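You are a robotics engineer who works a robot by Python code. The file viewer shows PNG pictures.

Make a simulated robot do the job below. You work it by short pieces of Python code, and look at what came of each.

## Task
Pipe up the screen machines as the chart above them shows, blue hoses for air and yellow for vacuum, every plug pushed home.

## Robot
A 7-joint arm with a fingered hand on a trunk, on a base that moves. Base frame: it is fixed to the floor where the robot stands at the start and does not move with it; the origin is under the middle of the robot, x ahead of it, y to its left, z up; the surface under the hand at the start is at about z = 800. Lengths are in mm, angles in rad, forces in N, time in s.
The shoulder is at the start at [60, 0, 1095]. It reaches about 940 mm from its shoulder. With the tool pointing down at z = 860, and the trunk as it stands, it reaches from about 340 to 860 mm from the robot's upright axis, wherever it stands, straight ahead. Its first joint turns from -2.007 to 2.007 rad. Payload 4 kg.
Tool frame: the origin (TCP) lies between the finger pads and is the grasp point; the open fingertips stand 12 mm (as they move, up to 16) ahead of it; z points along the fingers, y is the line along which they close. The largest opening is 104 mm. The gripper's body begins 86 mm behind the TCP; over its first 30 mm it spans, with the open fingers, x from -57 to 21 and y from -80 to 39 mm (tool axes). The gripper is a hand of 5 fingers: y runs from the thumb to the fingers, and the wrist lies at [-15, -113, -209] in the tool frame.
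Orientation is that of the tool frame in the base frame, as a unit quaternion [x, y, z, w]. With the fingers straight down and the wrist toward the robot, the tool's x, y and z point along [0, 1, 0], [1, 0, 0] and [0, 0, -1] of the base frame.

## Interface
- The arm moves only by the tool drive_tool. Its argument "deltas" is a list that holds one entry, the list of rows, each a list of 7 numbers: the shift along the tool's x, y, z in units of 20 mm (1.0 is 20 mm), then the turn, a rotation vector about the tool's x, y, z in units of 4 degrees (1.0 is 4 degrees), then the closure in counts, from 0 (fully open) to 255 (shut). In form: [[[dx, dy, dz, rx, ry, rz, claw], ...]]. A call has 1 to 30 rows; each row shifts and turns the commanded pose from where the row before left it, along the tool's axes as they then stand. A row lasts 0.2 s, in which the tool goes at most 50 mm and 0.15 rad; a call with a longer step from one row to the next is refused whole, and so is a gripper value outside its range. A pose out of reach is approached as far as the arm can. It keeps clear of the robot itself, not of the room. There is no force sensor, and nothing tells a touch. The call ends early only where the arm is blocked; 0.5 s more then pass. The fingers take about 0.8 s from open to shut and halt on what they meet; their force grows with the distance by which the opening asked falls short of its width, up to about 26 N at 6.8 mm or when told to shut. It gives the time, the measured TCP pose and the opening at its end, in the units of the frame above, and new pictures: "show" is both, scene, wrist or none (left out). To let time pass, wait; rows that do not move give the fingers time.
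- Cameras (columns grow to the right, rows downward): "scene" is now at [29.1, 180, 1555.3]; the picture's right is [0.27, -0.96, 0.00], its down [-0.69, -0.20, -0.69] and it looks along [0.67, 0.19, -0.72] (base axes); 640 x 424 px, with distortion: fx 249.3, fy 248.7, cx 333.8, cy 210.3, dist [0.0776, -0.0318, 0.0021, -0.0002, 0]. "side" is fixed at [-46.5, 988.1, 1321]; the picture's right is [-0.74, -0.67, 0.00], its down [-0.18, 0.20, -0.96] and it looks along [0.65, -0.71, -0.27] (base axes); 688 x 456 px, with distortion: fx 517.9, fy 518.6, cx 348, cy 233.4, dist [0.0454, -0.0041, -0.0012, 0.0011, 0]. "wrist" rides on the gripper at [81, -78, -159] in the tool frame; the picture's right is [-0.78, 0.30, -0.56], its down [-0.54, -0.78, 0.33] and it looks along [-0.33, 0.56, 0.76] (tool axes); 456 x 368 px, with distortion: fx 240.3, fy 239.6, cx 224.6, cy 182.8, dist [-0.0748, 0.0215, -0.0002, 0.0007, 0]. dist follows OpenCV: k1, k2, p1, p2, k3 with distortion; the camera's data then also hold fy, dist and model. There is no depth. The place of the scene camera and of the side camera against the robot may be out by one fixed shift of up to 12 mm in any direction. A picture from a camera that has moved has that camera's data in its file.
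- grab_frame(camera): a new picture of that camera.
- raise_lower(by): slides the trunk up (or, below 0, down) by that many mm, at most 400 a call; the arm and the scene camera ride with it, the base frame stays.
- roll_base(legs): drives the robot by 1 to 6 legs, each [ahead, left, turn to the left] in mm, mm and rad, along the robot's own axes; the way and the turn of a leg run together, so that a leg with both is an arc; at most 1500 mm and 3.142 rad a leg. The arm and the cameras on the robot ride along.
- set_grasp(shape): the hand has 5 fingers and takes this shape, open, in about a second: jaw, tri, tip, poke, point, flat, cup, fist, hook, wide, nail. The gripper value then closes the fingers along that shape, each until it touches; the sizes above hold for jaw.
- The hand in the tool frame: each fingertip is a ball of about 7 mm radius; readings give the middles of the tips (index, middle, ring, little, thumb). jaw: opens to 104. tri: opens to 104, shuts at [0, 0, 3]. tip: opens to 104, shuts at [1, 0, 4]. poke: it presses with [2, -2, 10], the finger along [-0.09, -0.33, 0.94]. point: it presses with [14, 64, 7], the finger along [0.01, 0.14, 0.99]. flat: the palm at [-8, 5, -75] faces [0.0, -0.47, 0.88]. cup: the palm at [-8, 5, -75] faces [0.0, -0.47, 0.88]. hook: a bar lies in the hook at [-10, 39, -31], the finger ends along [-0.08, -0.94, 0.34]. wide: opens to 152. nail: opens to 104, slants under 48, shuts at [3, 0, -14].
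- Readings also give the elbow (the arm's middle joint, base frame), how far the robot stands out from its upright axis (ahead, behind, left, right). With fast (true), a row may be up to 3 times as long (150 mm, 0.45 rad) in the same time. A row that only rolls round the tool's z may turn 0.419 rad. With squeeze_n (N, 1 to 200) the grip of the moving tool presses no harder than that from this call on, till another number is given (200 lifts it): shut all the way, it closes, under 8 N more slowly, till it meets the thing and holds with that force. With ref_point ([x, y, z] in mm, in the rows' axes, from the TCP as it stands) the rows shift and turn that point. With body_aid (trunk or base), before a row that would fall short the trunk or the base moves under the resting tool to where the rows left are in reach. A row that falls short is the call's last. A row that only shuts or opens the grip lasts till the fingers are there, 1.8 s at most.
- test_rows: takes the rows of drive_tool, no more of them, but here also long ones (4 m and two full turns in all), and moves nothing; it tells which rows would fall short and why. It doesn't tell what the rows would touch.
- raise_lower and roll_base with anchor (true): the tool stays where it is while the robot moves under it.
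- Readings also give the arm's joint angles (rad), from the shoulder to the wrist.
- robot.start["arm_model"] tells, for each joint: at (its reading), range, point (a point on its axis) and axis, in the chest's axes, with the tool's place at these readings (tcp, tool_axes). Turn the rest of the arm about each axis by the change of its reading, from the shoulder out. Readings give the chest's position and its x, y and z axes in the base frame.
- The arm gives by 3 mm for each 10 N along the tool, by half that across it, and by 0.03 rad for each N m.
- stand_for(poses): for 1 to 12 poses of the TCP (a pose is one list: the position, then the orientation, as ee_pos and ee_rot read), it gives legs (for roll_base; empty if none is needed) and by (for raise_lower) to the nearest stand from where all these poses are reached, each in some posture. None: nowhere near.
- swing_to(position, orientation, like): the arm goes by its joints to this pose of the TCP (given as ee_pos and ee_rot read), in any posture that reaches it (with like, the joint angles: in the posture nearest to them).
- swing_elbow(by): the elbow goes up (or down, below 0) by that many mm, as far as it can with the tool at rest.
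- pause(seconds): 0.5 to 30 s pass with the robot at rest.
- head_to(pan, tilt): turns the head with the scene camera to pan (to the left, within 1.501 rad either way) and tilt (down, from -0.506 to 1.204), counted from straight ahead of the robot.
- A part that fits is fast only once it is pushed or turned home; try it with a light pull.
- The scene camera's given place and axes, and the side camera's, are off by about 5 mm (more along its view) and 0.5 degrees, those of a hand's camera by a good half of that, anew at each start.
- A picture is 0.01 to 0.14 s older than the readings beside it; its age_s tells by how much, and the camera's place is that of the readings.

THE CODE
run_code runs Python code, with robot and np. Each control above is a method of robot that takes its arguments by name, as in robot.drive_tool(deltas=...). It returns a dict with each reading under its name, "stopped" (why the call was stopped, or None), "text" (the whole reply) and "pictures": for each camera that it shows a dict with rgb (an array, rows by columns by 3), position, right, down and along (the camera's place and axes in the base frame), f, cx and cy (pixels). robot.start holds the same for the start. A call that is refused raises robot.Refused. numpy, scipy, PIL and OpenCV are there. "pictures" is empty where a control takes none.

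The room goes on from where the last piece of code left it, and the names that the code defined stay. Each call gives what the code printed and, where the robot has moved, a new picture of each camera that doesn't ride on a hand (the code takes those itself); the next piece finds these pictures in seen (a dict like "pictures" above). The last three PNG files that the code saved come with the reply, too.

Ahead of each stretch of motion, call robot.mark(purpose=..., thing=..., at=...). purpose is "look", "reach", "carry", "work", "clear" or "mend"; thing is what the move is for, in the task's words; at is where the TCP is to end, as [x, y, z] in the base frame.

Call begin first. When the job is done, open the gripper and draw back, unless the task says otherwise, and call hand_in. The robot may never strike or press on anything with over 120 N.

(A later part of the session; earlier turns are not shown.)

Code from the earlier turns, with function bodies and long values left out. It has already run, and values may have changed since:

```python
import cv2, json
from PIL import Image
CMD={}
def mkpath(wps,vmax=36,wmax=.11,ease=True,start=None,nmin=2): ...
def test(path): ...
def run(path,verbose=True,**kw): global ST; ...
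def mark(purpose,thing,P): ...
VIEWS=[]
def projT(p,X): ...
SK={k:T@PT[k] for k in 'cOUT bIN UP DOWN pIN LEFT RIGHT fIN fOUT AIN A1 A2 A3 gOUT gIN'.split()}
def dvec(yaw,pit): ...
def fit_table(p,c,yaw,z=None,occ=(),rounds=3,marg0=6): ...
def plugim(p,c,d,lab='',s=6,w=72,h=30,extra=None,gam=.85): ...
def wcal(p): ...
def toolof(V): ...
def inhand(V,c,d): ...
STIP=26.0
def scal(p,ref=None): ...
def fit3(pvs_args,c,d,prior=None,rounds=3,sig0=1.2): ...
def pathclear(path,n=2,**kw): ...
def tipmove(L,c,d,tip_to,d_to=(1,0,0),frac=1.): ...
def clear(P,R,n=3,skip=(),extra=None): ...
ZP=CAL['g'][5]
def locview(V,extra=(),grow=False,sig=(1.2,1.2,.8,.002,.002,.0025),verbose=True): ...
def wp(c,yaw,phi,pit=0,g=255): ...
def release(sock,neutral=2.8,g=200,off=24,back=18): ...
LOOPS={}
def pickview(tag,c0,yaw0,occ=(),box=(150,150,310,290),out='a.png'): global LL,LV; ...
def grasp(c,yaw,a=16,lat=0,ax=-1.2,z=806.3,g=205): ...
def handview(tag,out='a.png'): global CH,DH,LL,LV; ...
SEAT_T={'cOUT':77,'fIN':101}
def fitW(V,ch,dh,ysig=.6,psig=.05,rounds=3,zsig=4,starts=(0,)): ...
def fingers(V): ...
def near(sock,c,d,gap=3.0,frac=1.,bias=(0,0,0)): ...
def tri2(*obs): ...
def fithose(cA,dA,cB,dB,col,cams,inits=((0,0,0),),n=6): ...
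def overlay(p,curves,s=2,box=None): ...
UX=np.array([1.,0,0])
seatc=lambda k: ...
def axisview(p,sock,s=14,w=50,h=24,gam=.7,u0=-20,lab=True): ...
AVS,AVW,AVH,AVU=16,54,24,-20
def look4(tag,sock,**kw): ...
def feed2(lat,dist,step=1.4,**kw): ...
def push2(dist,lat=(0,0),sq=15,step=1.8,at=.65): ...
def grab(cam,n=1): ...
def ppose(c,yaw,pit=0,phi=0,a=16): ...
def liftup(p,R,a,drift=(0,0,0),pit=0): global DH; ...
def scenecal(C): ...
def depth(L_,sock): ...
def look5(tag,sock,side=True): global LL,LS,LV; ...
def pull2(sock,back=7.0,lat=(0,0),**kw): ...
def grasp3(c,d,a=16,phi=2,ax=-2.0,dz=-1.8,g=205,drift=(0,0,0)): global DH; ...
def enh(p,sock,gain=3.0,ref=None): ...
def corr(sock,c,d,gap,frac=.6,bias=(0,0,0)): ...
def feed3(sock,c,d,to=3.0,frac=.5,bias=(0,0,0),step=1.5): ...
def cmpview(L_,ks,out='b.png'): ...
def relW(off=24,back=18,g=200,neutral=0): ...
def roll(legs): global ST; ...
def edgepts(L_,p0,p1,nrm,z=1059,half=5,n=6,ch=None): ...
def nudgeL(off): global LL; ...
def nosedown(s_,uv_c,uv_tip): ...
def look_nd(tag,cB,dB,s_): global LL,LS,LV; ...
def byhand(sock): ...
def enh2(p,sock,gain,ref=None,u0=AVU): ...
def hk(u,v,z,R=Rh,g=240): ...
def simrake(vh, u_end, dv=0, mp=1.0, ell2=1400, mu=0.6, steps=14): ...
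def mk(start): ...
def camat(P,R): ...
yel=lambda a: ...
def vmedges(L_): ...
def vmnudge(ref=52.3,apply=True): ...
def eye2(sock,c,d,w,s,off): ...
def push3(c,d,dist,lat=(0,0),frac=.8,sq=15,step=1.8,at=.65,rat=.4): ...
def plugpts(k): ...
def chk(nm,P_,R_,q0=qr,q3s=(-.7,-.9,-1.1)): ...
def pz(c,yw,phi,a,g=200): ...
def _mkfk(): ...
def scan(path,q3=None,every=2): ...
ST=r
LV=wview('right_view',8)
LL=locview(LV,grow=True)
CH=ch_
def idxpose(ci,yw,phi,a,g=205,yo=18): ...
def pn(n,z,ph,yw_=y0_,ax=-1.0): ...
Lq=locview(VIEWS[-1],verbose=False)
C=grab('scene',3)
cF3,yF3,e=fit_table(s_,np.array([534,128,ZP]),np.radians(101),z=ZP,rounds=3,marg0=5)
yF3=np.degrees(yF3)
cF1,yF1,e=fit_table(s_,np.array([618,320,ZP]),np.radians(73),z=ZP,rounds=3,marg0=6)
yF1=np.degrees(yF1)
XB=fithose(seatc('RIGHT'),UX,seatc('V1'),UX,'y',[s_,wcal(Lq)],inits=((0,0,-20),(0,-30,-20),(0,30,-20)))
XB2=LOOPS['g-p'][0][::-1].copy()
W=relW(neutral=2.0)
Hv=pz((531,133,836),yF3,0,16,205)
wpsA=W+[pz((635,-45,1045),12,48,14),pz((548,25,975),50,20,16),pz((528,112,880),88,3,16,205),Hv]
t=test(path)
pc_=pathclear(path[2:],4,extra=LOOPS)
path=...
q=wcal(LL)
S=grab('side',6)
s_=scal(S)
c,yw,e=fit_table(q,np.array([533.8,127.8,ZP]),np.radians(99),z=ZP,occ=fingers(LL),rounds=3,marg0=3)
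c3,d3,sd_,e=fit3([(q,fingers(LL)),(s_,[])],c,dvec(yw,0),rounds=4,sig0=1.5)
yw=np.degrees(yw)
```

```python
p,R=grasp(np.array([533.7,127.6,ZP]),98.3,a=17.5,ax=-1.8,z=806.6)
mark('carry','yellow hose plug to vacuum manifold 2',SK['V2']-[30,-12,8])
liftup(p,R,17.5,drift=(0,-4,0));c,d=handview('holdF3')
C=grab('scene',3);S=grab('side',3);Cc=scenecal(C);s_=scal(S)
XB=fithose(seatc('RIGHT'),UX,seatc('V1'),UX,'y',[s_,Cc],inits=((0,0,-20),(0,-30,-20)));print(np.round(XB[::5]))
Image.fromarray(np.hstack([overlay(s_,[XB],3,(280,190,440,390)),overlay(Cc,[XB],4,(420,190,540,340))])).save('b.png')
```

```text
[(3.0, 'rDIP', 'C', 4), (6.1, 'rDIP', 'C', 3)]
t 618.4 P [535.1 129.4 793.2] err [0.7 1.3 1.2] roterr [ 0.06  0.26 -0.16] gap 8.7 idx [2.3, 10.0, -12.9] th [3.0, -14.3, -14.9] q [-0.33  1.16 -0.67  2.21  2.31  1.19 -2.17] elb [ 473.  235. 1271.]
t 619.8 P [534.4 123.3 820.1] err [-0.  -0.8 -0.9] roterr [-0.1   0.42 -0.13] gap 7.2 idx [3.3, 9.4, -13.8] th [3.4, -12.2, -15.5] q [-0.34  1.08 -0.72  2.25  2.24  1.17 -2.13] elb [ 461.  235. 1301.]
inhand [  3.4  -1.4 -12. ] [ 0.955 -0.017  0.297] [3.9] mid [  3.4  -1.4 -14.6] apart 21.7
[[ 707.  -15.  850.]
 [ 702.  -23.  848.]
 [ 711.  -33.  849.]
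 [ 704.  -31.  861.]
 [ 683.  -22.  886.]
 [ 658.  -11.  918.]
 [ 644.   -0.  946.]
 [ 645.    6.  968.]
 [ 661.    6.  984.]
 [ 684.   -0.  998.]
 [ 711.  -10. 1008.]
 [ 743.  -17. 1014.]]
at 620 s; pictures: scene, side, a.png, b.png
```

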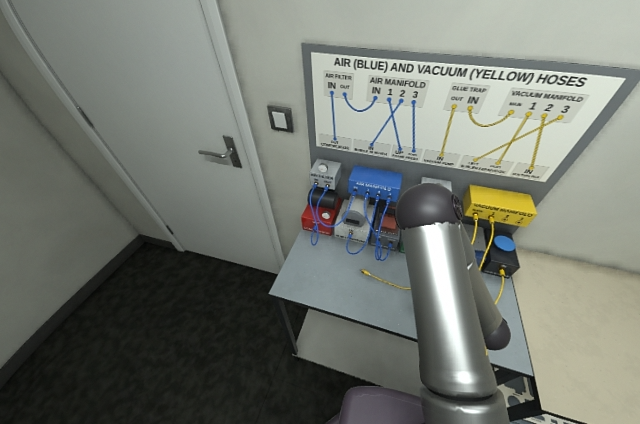

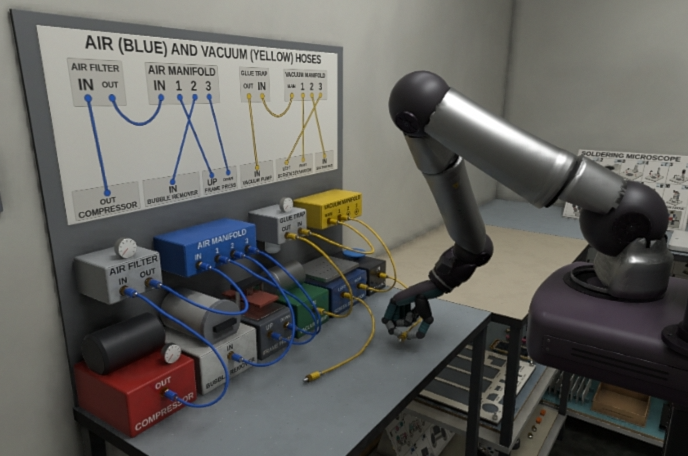

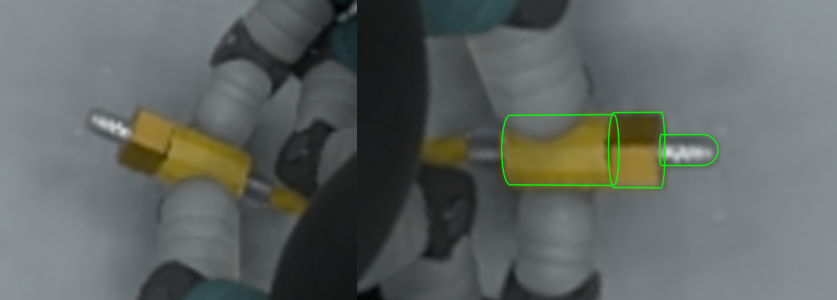

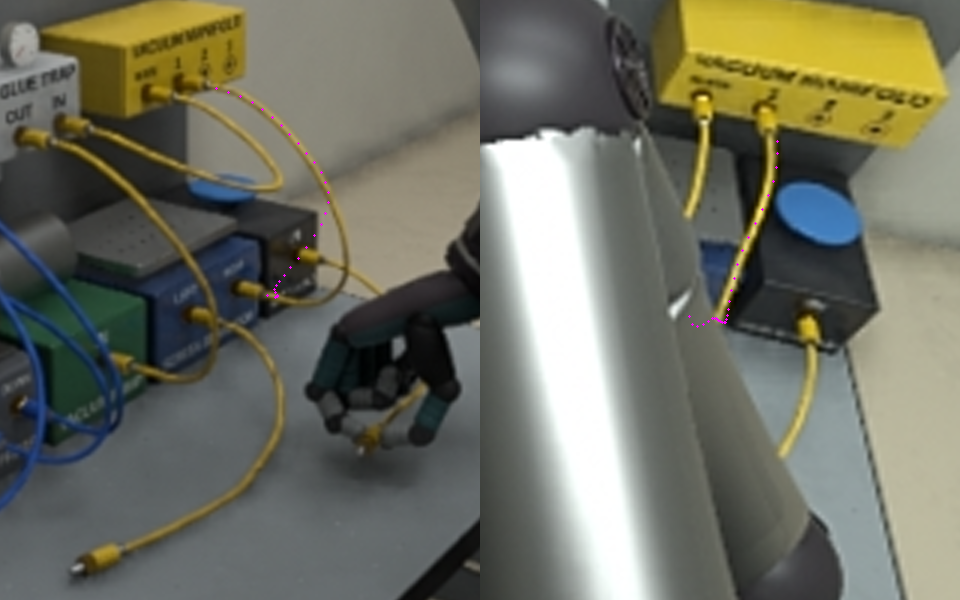

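```python
LOOPS.pop('C',None);LOOPS['B3']=(XB[28:],2.5);sk=SK['V2'];Sr=grab('side',10)
DH=np.array([.972,-.03,.23]);DH/=np.linalg.norm(DH)
W=[wp((522,100,865),94,4,4),wp((516,42,925),80,14,10),wp((544,-38,1000),52,34,10),wp((628,-74,1032),19,54,4),wp((712,-61,1018),3,61,0),wp(sk-[STIP+14,0,0],0,62)]
pA=mkpath(W,vmax=30,wmax=.115);t=test(pA);pc_=pathclear(pA,4,extra=LOOPS);print(len(pA),pc_,t[:30])
if t.startswith('every') and pc_[0][0]>4:
    run(pA,squeeze_n=12);c,d=look4('V2_14','V2',grow=True);off=vmnudge(apply=False)
    S16=grab('side',16);Image.fromarray(np.vstack([enh(S16,'V2',3.0),enh(S16,'V2',3.0,Sr)])).save('b.png')
    cw,dw,sd_,e=fitW(LL,np.array([3.4,-1.4,-11]),np.array([.975,-.04,.2]),rounds=4,psig=.12);print('wrist only',inhand(LL,cw,dw),e,np.round(cw+dw*STIP-sk,1))
```

```text
22 [(16.4, 'iTip', 'B', 20), (16.9, 'iTip', 'B', 19), (19.4, 'iTip', 'B', 21), (27.7, 'iTip', 'B', 18)] every row is in reach
fingerti
t 624.8 P [ 760.4  -45.2 1008.3] err [1.9 1.3 0.1] roterr [ 0.02 -0.12 -0.11] gap 5.0 idx [4.6, 9.2, -13.0] th [3.4, -12.2, -15.5] q [ 0.08  1.17 -1.05  1.04  1.34  1.62  0.81] elb [ 494.  107. 1273.]
loc V2_14 specks 6 matched 6 shift [-0.41 -0.18 -0.41] [ 0.   -0.04 -0.07] rms px 0.21
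   offset [ 1.55 -0.69 -0.38]
wrist inhand [  4.7  -1.3 -13.1] [ 0.966 -0.113  0.232] tip [-11.1   1.2   3.2] yaw,pit [2.2 4.2]
both inhand [  3.4  -0.6 -10.8] [ 0.933 -0.019  0.358] tip [-12.    5.   -2.3] yaw,pit [ 6.3 -4.1]
sd [0.19 0.42 0.5  0.03 0.03] [12.3, 7.4] tips apart 21.6 mid [  4.   -1.5 -14.2]
real err [2.  1.5 0.8]
edge 55.2 nudge [-0.  -0.5 -1.1]
wrist only (array([  4.84465178,  -1.26179762, -13.2073256 ]), array([ 0.96958587, -0.12840347,  0.20836457])) [12.2] [-11.    0.7   3.9]
at 625 s; pictures: scene, side, c.png, a.png, b.png
```

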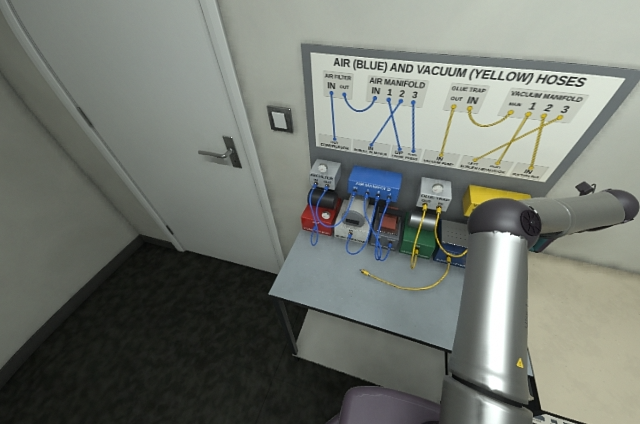

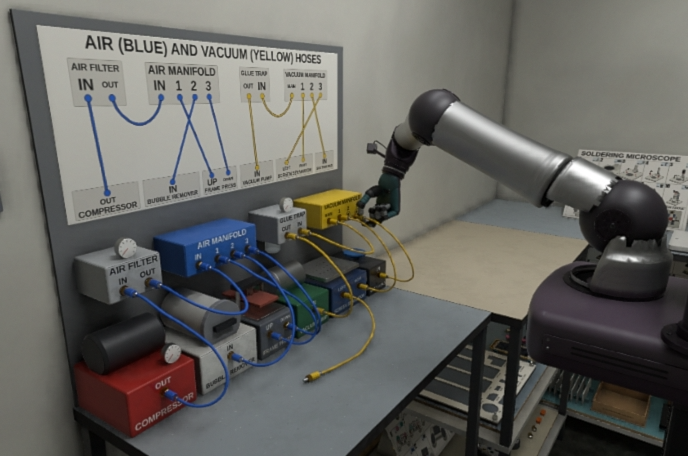

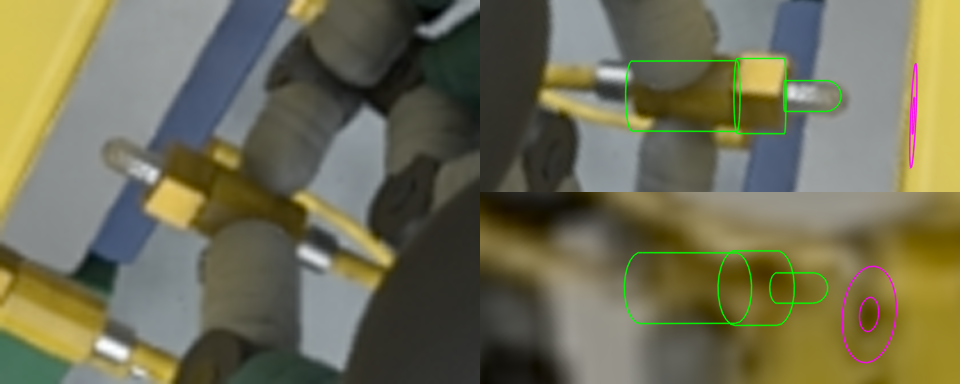

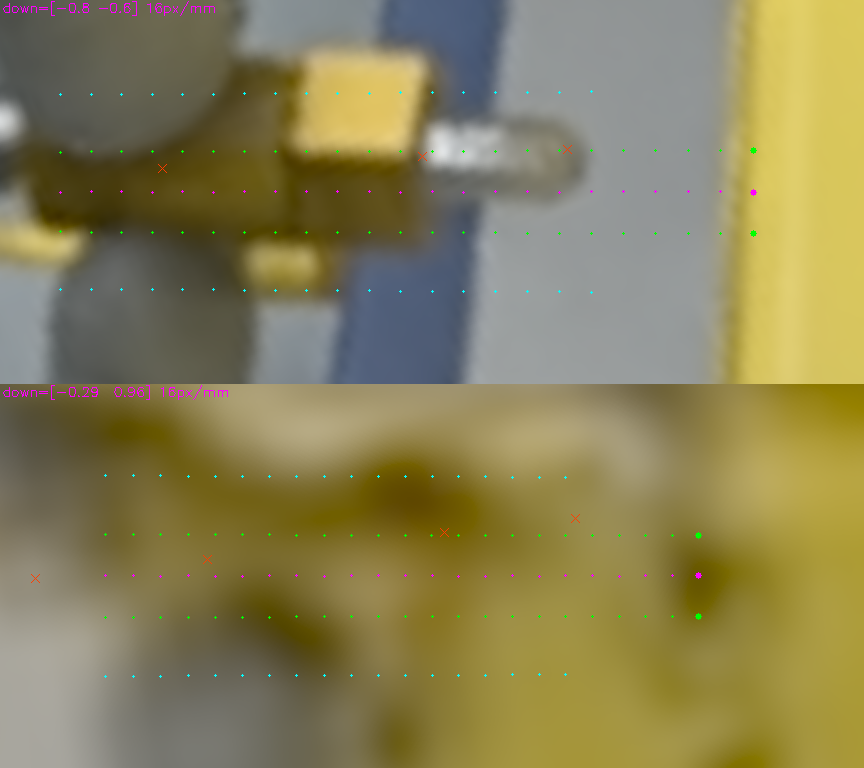

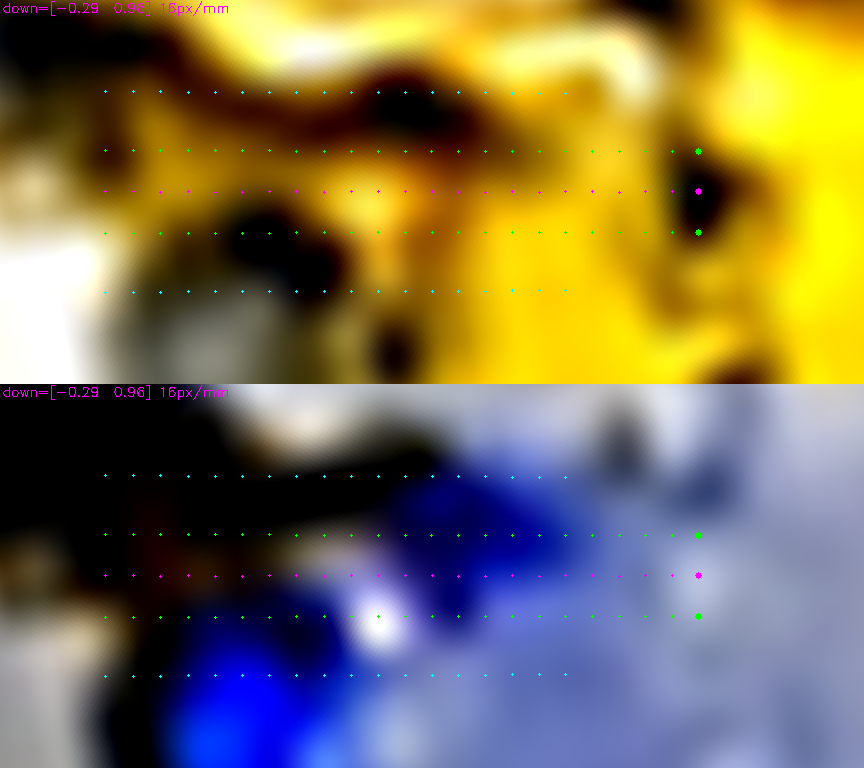

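```python
Image.fromarray(np.vstack([axisview(wcal(LL),k,s=AVS,w=AVW,h=18,gam=.7,u0=AVU) for k in('V1','MAIN','gIN')])).save('a.png');vmedges(LL)
Image.fromarray(cv2.resize(LV['rgb'],None,fx=2,fy=2,interpolation=cv2.INTER_CUBIC)).save('b.png')
for tg in('V1_14','V1_3','V1_f'): vmedges(locview([v for v in VIEWS if v['tag']==tg][0],verbose=False))
LL=locview(LV,verbose=True)
```

```text
V2_14 [ 807.8 -162.5 1157. ]
  left [(804, 54.2), (819, 54.8), (834, 55.0), (850, 55.2), (865, 55.0), (880, 55.0)]
  right [(804, -122.6), (819, -122.8), (834, -122.9), (850, -122.8), (865, -123.0), (880, -122.0)]
  front [(-115, 800.8), (-83, 800.8), (-51, 800.7), (-19, 801.2), (13, 801.6), (45, 801.4)]
V1_14 [ 803.1 -128.5 1153.8]
  left [(804, 52.1), (819, 52.8), (834, 52.2), (850, 52.6), (865, 52.2), (880, 51.8)]
  right [(804, -124.4), (819, -124.5), (834, -124.5)]
  front [(-115, 799.8), (-83, 799.8), (-51, 800.1), (-19, 800.4), (13, 800.2), (45, 800.4)]
V1_3 [ 829.6 -123.4 1152.7]
  left [(804, 52.4), (819, 52.2), (834, 51.3), (850, 51.6), (865, 52.2), (880, 52.0)]
  right [(804, -122.3), (819, -122.7), (834, -122.6)]
  front [(-115, 800.0), (-83, 800.1), (-51, 799.9), (-19, 800.4), (13, 800.2), (45, 800.2)]
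V1_f [ 834.3 -124.6 1153. ]
  left [(804, 52.6), (819, 52.2), (834, 51.7), (850, 52.6), (865, 52.2), (880, 51.8)]
  right [(804, -122.2), (819, -123.2), (834, -123.2), (850, -122.2)]
  front [(-115, 800.3), (-83, 800.3), (-51, 800.2), (-19, 800.8), (13, 800.6), (45, 800.6)]
loc V2_14 specks 6 matched 6 shift [-0.4  -0.19 -0.4 ] [ 0.   -0.04 -0.07] rms px 0.21
   offset [ 1.52 -0.69 -0.42]
at 625 s; pictures: a.png, b.png
```

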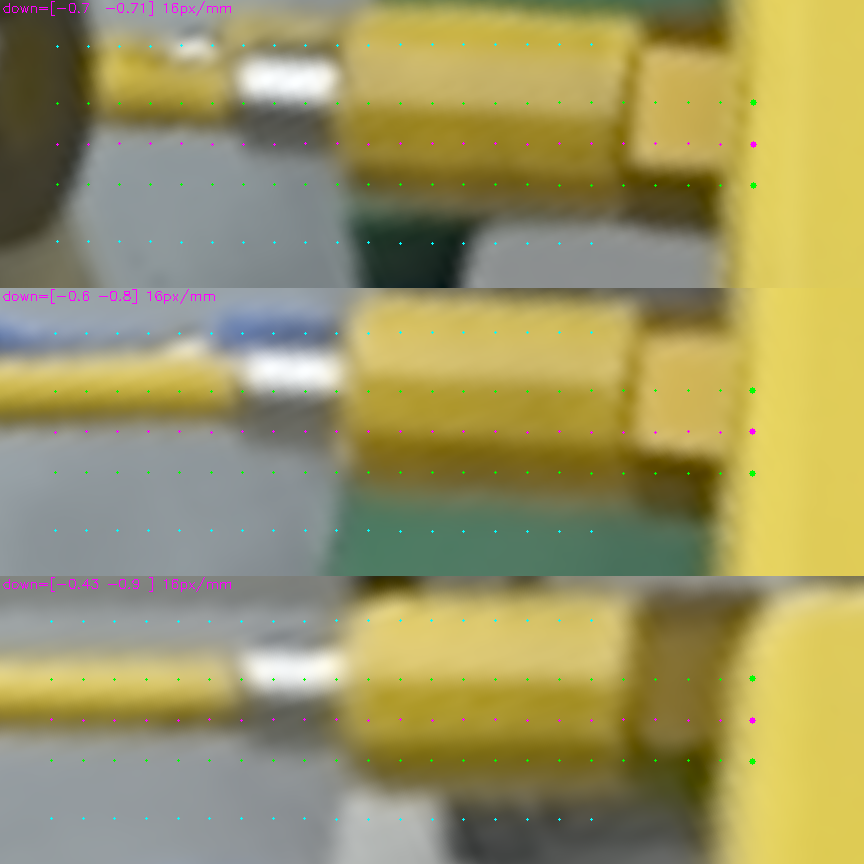

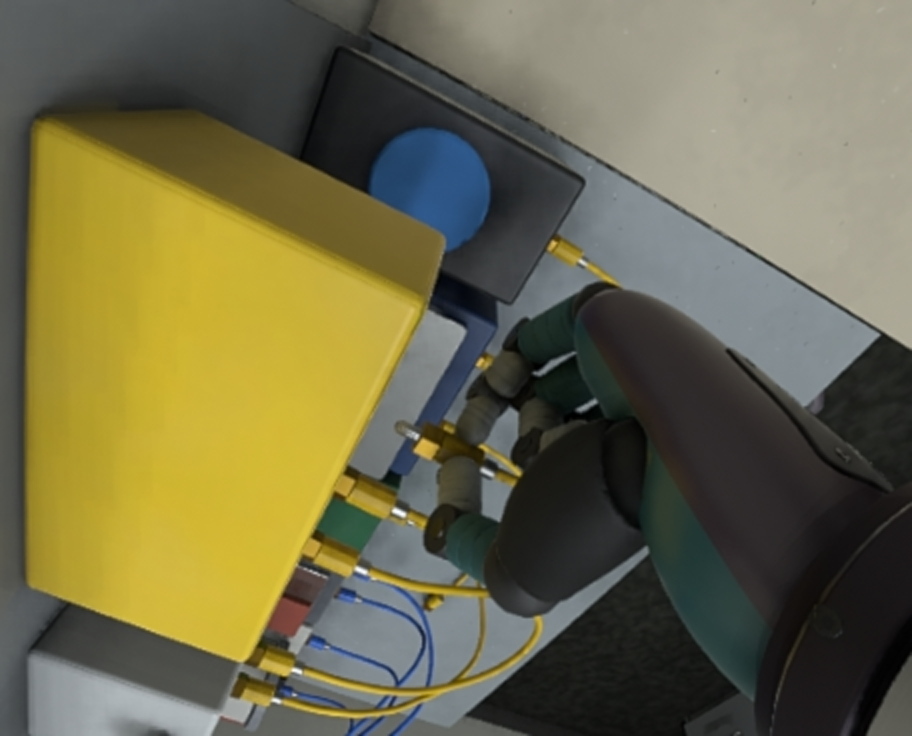

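```python
off=np.array([-1.0,-.75,-.55])
c,d=eye2('V2',cw,dw,((0,137),(545,160)),((32,552),(530,547)),off)
CH0,DH0=CH.copy(),DH.copy()
P1,R1=tipmove(LL,c,d,SK['V2']+[12.8,0,0],frac=.8);print(clear(P1-(CMD['P']-toolof(LL)[0]),R1,5,extra=LOOPS))
mark('work','push the yellow plug home in vacuum manifold 2',SK['V2']-[16,-10,6])
near('V2',c,d,gap=3.2,frac=.8,bias=(0,0,0.1));c,d=look4('V2_3','V2',grow=True);byhand('V2');off=vmnudge(apply=False)
S16=grab('side',16);Image.fromarray(np.vstack([enh(S16,'V2',3.0),enh(S16,'V2',3.0,Sr)])).save('b.png')
Image.fromarray(np.vstack([axisview(wcal(LL),k,s=AVS,w=AVW,h=18,gam=.7,u0=AVU) for k in('V1','MAIN')])).save('c.png')
```

```text
eye tip [-11.   -0.3   3.5] yaw,pit [-5.5  3.1] inhand [  4.5  -2.9 -11.7] [ 0.992 -0.036  0.125]
eye tip [-11.9   2.1  -1.2] yaw,pit [-2.2 -1.2] inhand [ 3.9 -1.7 -9.3] [0.978 0.005 0.209]
[(6.3, 'iDIP', 'VM'), (6.3, 'thIP', 'VM'), (7.3, 'iPIP', 'VM'), (7.6, 'iTip', 'VM'), (8.5, 'thTip', 'VM')]
[(21.0, 'iTip', 'B', 0), (23.2, 'iDIP', 'VM', 3)]
t 626.2 P [ 768.3  -48.9 1007.7] err [ 1.3  0.5 -1.4] roterr [-0.4   0.3  -0.26] gap 5.0 idx [4.6, 9.2, -13.0] th [3.4, -12.2, -15.5] q [ 0.1   1.18 -1.04  0.98  1.34  1.62  0.81] elb [ 497.   98. 1264.]
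loc V2_3 specks 5 matched 4 shift [ 0.29 -0.12  0.15] [-0.01  0.02 -0.04] rms px 0.14
   offset [-2.85  1.03 -0.14]
wrist inhand [  3.5  -1.3 -10.5] [ 0.978 -0.04   0.206] tip [-5.   0.7 -0.6] yaw,pit [0.6 1.9]
both inhand [  3.8  -1.6 -11.1] [ 0.966 -0.013  0.257] tip [-4.9  1.2 -1.3] yaw,pit [ 2.5 -0.9]
sd [0.14 0.29 0.37 0.02 0.02] [8.9, 6.1] tips apart 21.6 mid [  4.   -1.5 -14.2]
real err [-0.2  2.1 -1.7]
tip by kept in-hand pose [-4.4  1.4 -1.8]
edge 51.5 nudge [0.   0.14 0.3 ]
at 626 s; pictures: scene, side, a.png, b.png, c.png
```

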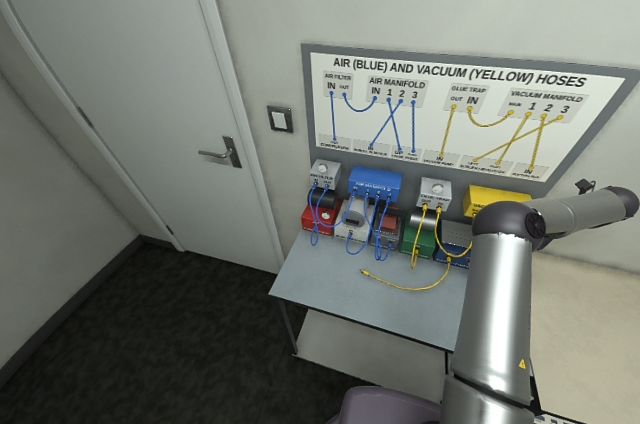

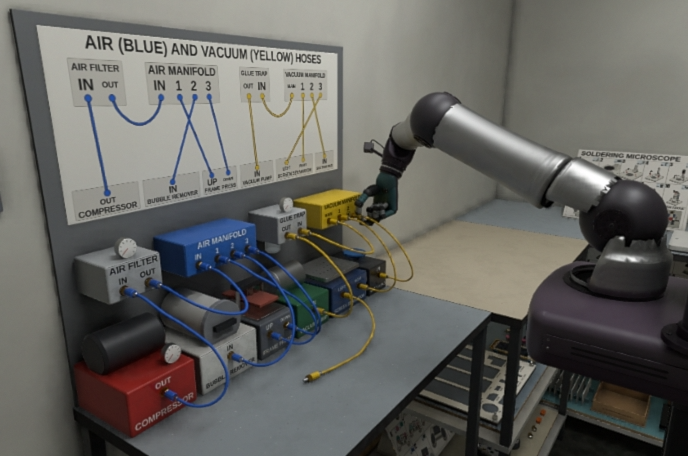

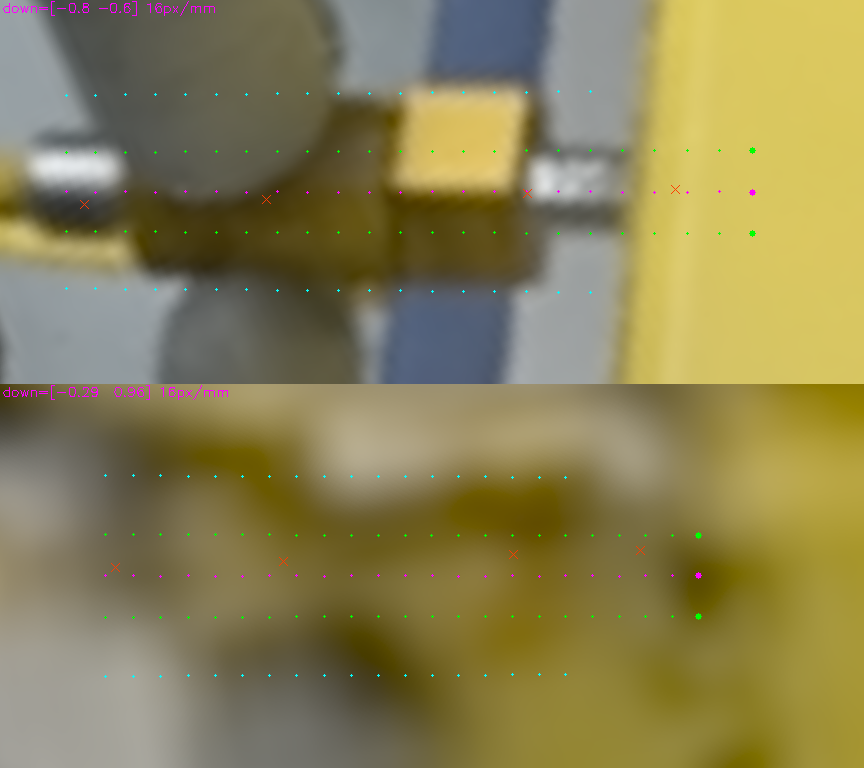

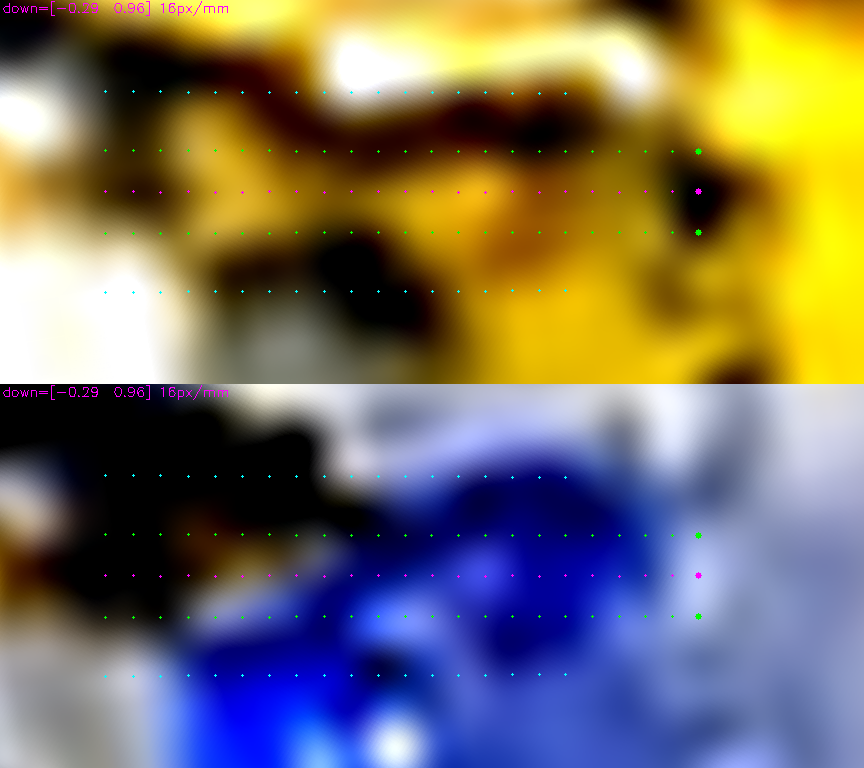

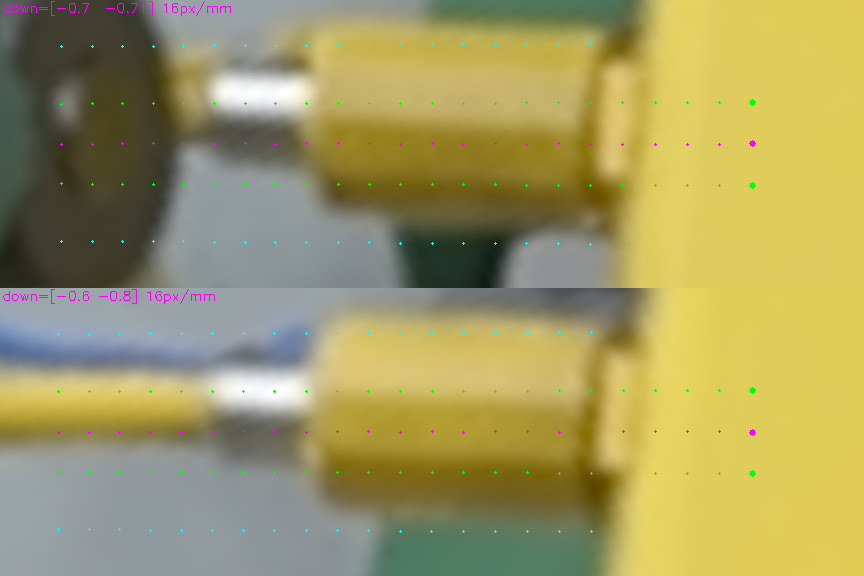

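```python
feed2((-.6,1.2),6.7);look5('V2_f','V2');vmnudge(apply=False)
S16=grab('side',12);Image.fromarray(np.vstack([enh(S16,'V2',3.0)])).save('b.png')
Image.fromarray(np.vstack([axisview(wcal(LL),k,s=AVS,w=AVW,h=18,gam=.7,u0=AVU) for k in('V1','MAIN')])).save('c.png')
```

```text
t 628.0 P [ 774.8  -49.  1010.2] err [ 1.1  1.  -0.1] roterr [-0.4   0.3  -0.26] gap 5.3 idx [4.4, 8.1, -13.6] th [3.4, -12.2, -15.5] q [ 0.12  1.2  -1.05  0.94  1.36  1.64  0.84] elb [ 495.   96. 1260.]
loc V2_f specks 3 matched 2 shift [-0.1  -0.07 -0.06] [-0.   -0.01 -0.02] rms px 0.09
   offset [ 0.31 -0.45 -0.11]
real err [-0.4  0.9 -0.4] tip by in-hand [ 1.6 -0.7  1.2]
seat -7.84 inhand [ 3.2 -0.6 -9.2]
ferrule u (seated about -29.7): {}
edge 53.3 nudge [-0.   -0.18 -0.38]
at 628 s; pictures: scene, side, a.png, b.png, c.png
```

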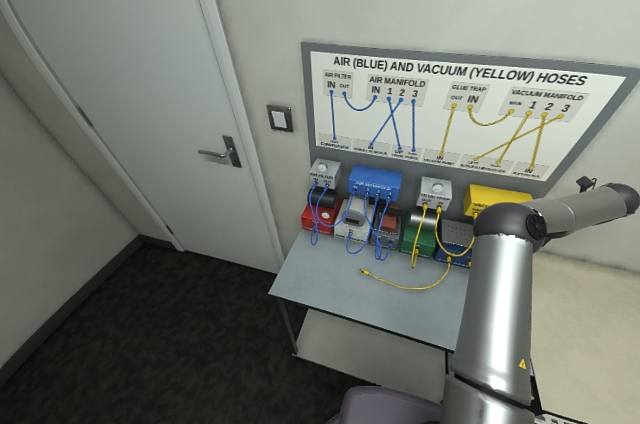

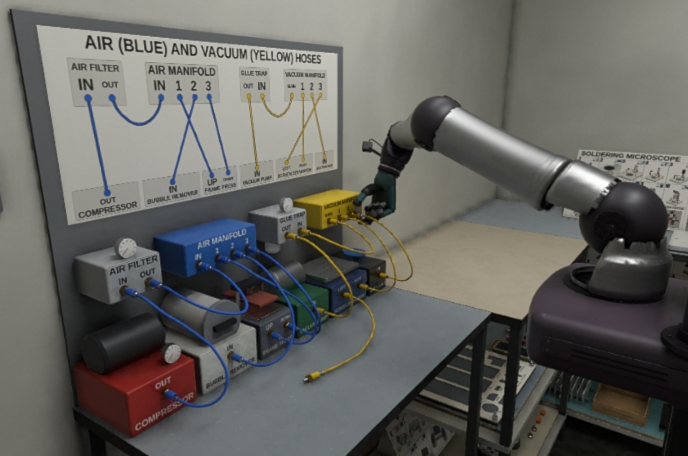

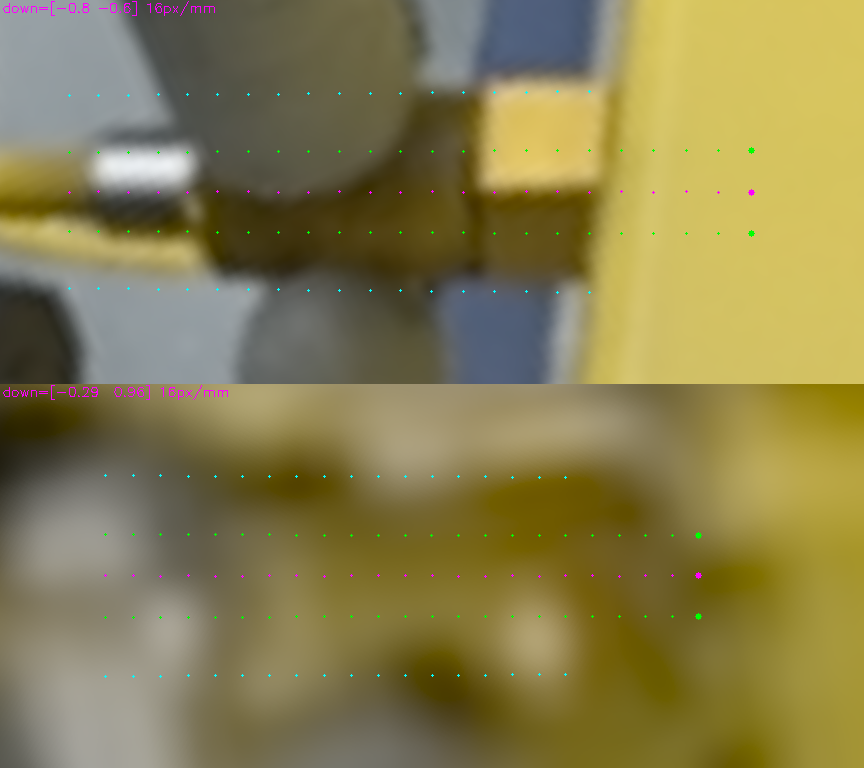

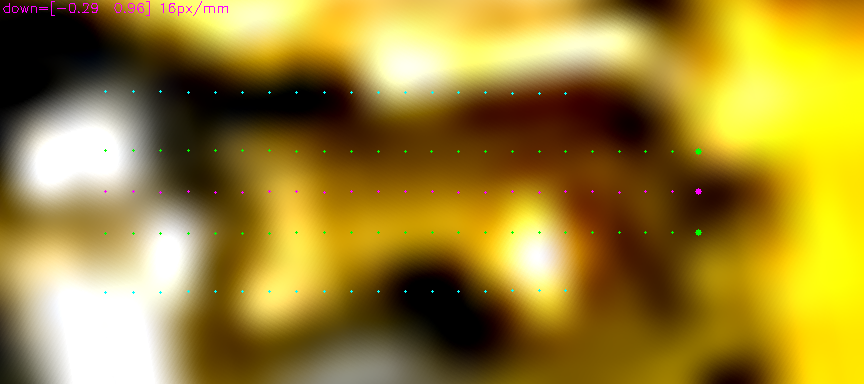

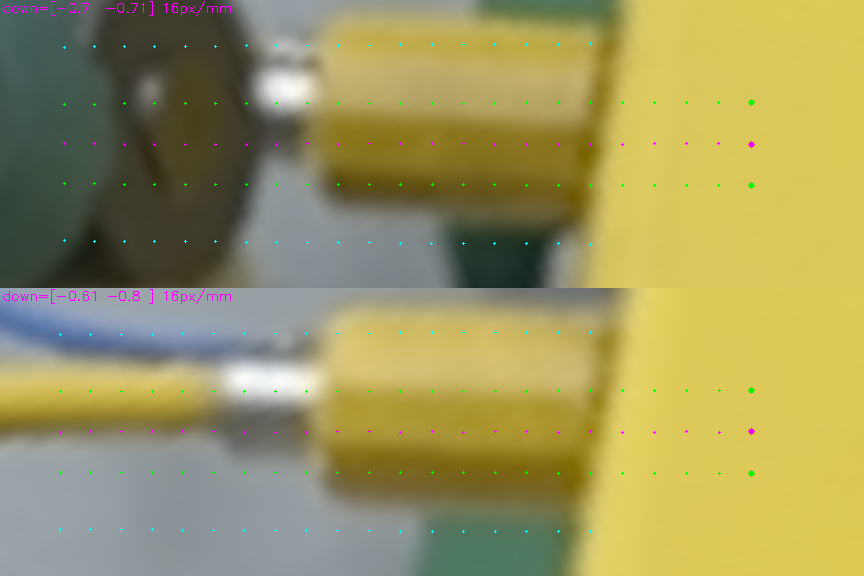

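```python
push2(13.2,(1.6,-.2),sq=15);look5('V2_p','V2');vmnudge(apply=False)
print(clear(*toolof(LL),3,extra=LOOPS));Image.fromarray(np.vstack([axisview(wcal(LL),k,s=AVS,w=AVW,h=18,gam=.7,u0=AVU) for k in('V2','MAIN','gIN')])).save('b.png')
```

```text
t 630.1 P [ 785.5  -49.6 1009.2] err [-1.3 -1.2 -0.9] roterr [-0.1   0.03 -0.1 ] gap 5.0 idx [2.5, 9.2, -13.7] th [3.4, -11.3, -15.0] q [ 0.14  1.22 -1.04  0.87  1.36  1.64  0.87] elb [ 494.   87. 1255.]
loc V2_p specks 4 matched 4 shift [-0.   -0.16 -0.04] [-0.01 -0.01 -0.04] rms px 0.11
   offset [-0.21 -0.48 -0.07]
real err [-2.2 -0.2  0.1] tip by in-hand [13.  -0.2  1.6]
seat -5.04 inhand [ -5.2  -0.2 -11.2]
ferrule u (seated about -29.7): {'V2': -30.85}
edge 53.4 nudge [-0.   -0.2  -0.42]
[(5.5, 'thIP', 'VM'), (5.6, 'iDIP', 'VM'), (6.5, 'iPIP', 'VM')]
at 630 s; pictures: scene, side, a.png, b.png
```

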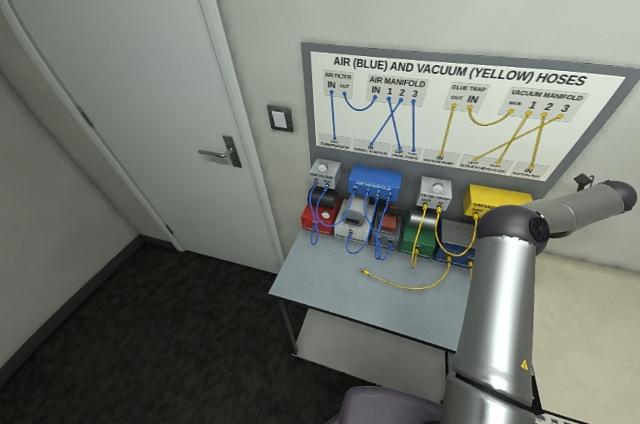

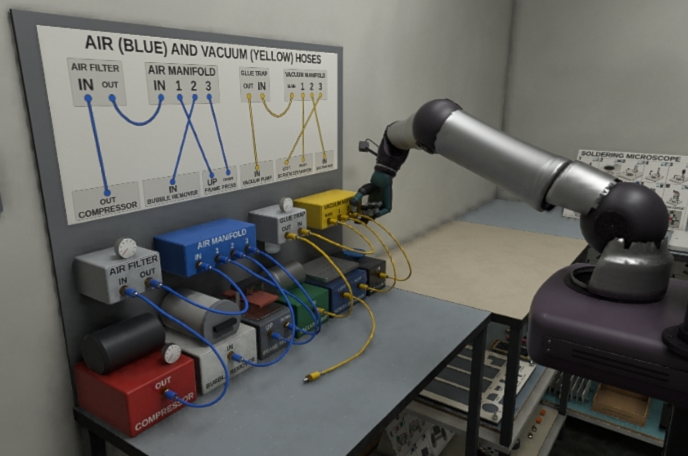

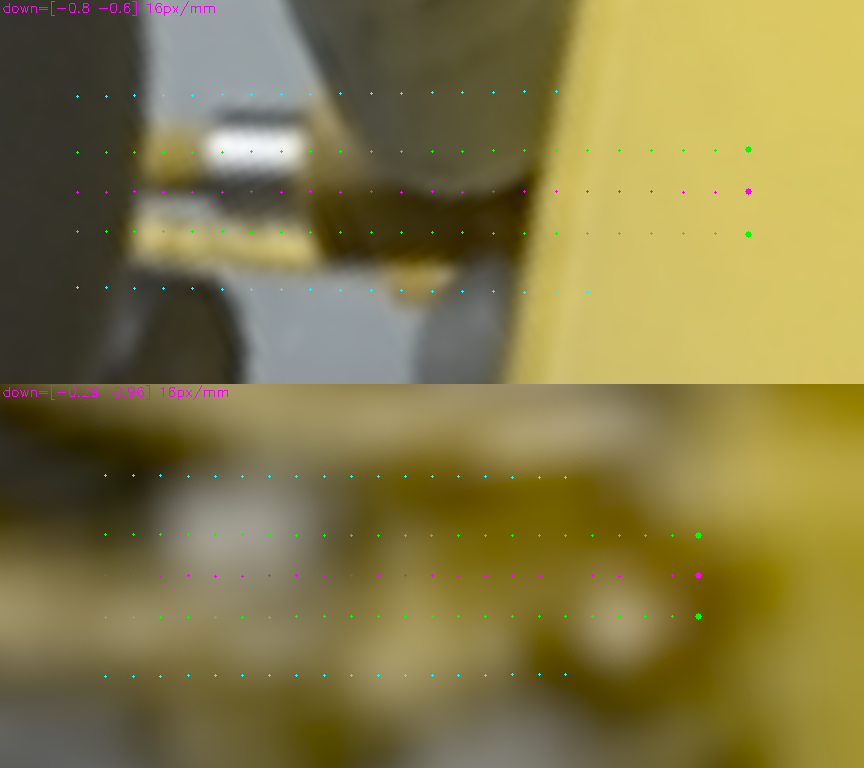

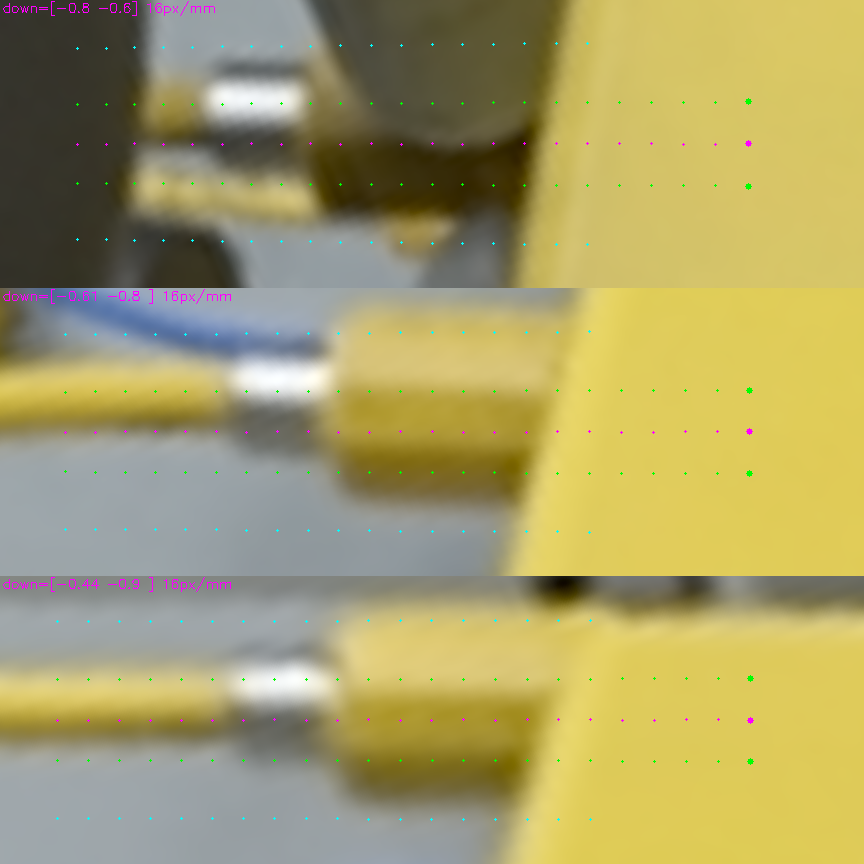

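```python
push2(4.0,(-.1,-1.3),sq=16,step=1.3,at=.5);look5('V2_p2','V2')
print(clear(*toolof(LL),3,extra=LOOPS));Image.fromarray(np.vstack([axisview(wcal(LL),k,s=AVS,w=AVW,h=18,gam=.7,u0=AVU) for k in('V2','MAIN','gIN')])).save('b.png')
```

```text
t 631.0 P [ 786.1  -49.7 1008.7] err [-4.8 -1.1 -0.1] roterr [-0.18  0.14 -0.05] gap 5.0 idx [2.5, 9.2, -13.7] th [1.8, -12.0, -14.1] q [ 0.14  1.22 -1.03  0.86  1.36  1.64  0.88] elb [ 496.   86. 1251.]
loc V2_p2 specks 4 matched 2 shift [-0.09 -0.14 -0.07] [-0.   -0.01 -0.04] rms px 0.13
   offset [ 0.7   0.34 -0.09]
real err [-4.7 -0.   0.1] tip by in-hand [14.4 -0.1  0.2]
seat -1.48 inhand [ -2.9  -1.1 -11.6]
ferrule u (seated about -29.7): {'bIN': -28.5}
[(4.1, 'thIP', 'VM'), (4.2, 'iDIP', 'VM'), (5.4, 'iPIP', 'VM')]
at 631 s; pictures: scene, side, a.png, b.png
```

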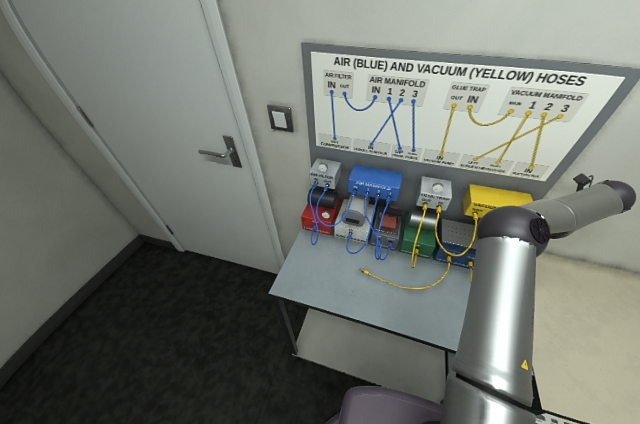

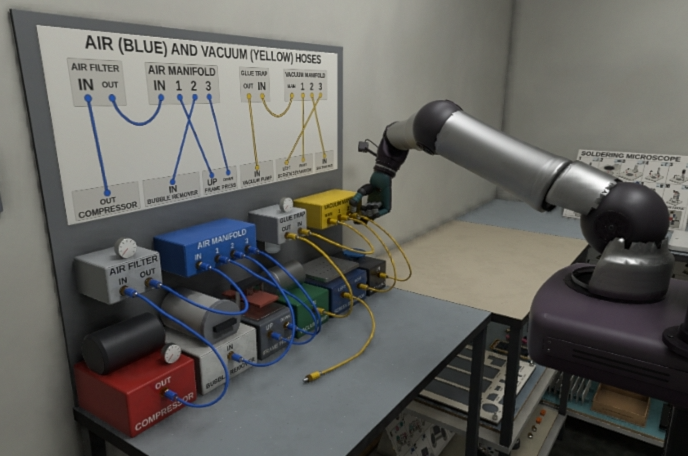

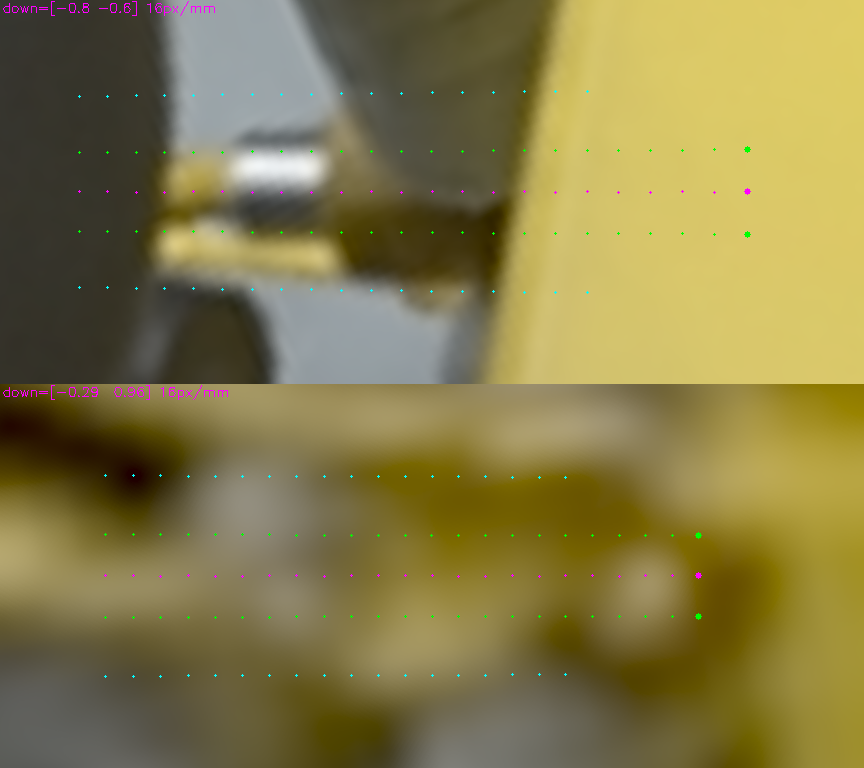

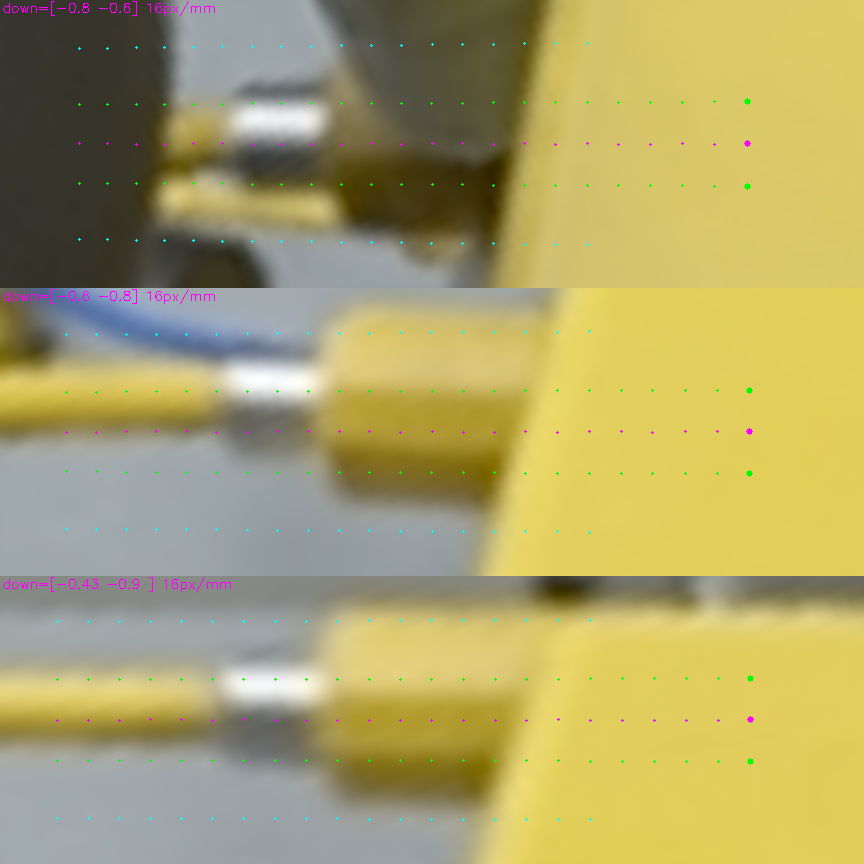

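```python
mark('work','yellow hose plug at vacuum manifold 2: light pull check',CMD['P']-[11,0,0])
pull2('V2',11,(-.8,-.3));Lq=locview(VIEWS[-1],verbose=False)
Image.fromarray(np.vstack([axisview(wcal(Lq),k,s=AVS,w=AVW,h=18,gam=.7,u0=AVU) for k in('V2','MAIN')])).save('a.png')
C=grab('scene',3);S=grab('side',3);Cc=scenecal(C);s_=scal(S)
Lf=locview([v for v in VIEWS if v['tag']=='f3'][0],verbose=False)
cF1,yF1,e=fit_table(wcal(Lf),np.array([615,319,ZP]),np.radians(73),z=ZP,rounds=3,marg0=5);yF1=np.degrees(yF1);print(np.round(cF1,1),yF1,e,projT(s_,cF1))
HI={k:v for k,v in LOOPS.items() if k not in('A',)}
for du,ph,a in((0,0,17),(0,-5,17),(-5,-5,17),(-20,0,17),(0,-5,22)):
    P_,R_=ppose(np.r_[cF1[:2]+[du,0],807],yF1,0,ph,a);print((du,ph,a),clear(P_,R_,4,extra=HI,skip=('table',)),clear(P_+[0,0,20],R_,2,extra=HI,skip=('table',)))
chk('F1',*ppose(np.r_[cF1[:2],807],yF1,0,-4,17),q0=[-0.97,1.17,-0.79,2.21,2.78,0.86,-1.74],q3s=(-.4,-.7,-1.0))
```

```text
t 632.1 P [ 783.5  -48.9 1007.6] err [ 3.6  0.4 -0.9] roterr [-0.15 -0.24  0.13] gap 4.2 idx [3.4, 7.8, -13.1] th [5.0, -11.9, -15.1] q [ 0.13  1.21 -1.03  0.9   1.36  1.63  0.85] elb [ 495.   88. 1256.]
seat pulled -1.67 tool moved [-3.73  0.4  -1.36] real err [ 2.5  1.2 -1. ]
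ferrule u (seated about -29.7): {'V2': -29.6}
[615.6 318.9 806.4] 75.93522673903087 8.898936712688695 [[313.56055236 375.69478483]]
(0, 0, 17) [(1.4, 'palm', 'D-A3'), (3.6, 'iMCP', 'U-A1b'), (7.4, 'palm', 'U-A1b'), (12.1, 'iMCP', 'D-A3')] [(0.8, 'palm', 'D-A3'), (3.7, 'mPIP', 'U-A1b')]
(0, -5, 17) [(3.6, 'iMCP', 'U-A1b'), (8.2, 'palm', 'D-A3'), (12.1, 'iMCP', 'D-A3'), (13.6, 'palm', 'U-A1b')] [(0.4, 'mPIP', 'U-A1b'), (3.7, 'iPIP', 'U-A1b')]
(-5, -5, 17) [(4.4, 'iMCP', 'U-A1b'), (12.0, 'iMCP', 'D-A3'), (13.1, 'palm', 'D-A3'), (14.9, 'iPIP', 'U-A1b')] [(2.0, 'mPIP', 'U-A1b'), (4.0, 'iPIP', 'U-A1b')]
(-20, 0, 17) [(8.5, 'iMCP', 'U-A1b'), (13.5, 'iMCP', 'D-A3'), (21.2, 'palm', 'D-A3'), (21.3, 'iPIP', 'U-A1b')] [(8.7, 'iMCP', 'D-A3'), (9.0, 'iMCP', 'U-A1b')]
(0, -5, 22) [(-1.3, 'iMCP', 'U-A1b'), (6.9, 'iMCP', 'D-A3'), (10.3, 'palm', 'D-A3'), (13.7, 'iPIP', 'U-A1b')] [(1.5, 'iPIP', 'U-A1b'), (2.2, 'mPIP', 'U-A1b')]
F1 [(1.3, 'mDIP', 'A'), (1.9, 'rDIP', 'A')] [(-0.4, (118.9, 'D-A3'), -0.46), (-0.7, (118.9, 'D-A3'), -0.15), (-1.0, (118.9, 'D-A3'), 0.17)]
at 632 s; pictures: scene, side, a.png
```

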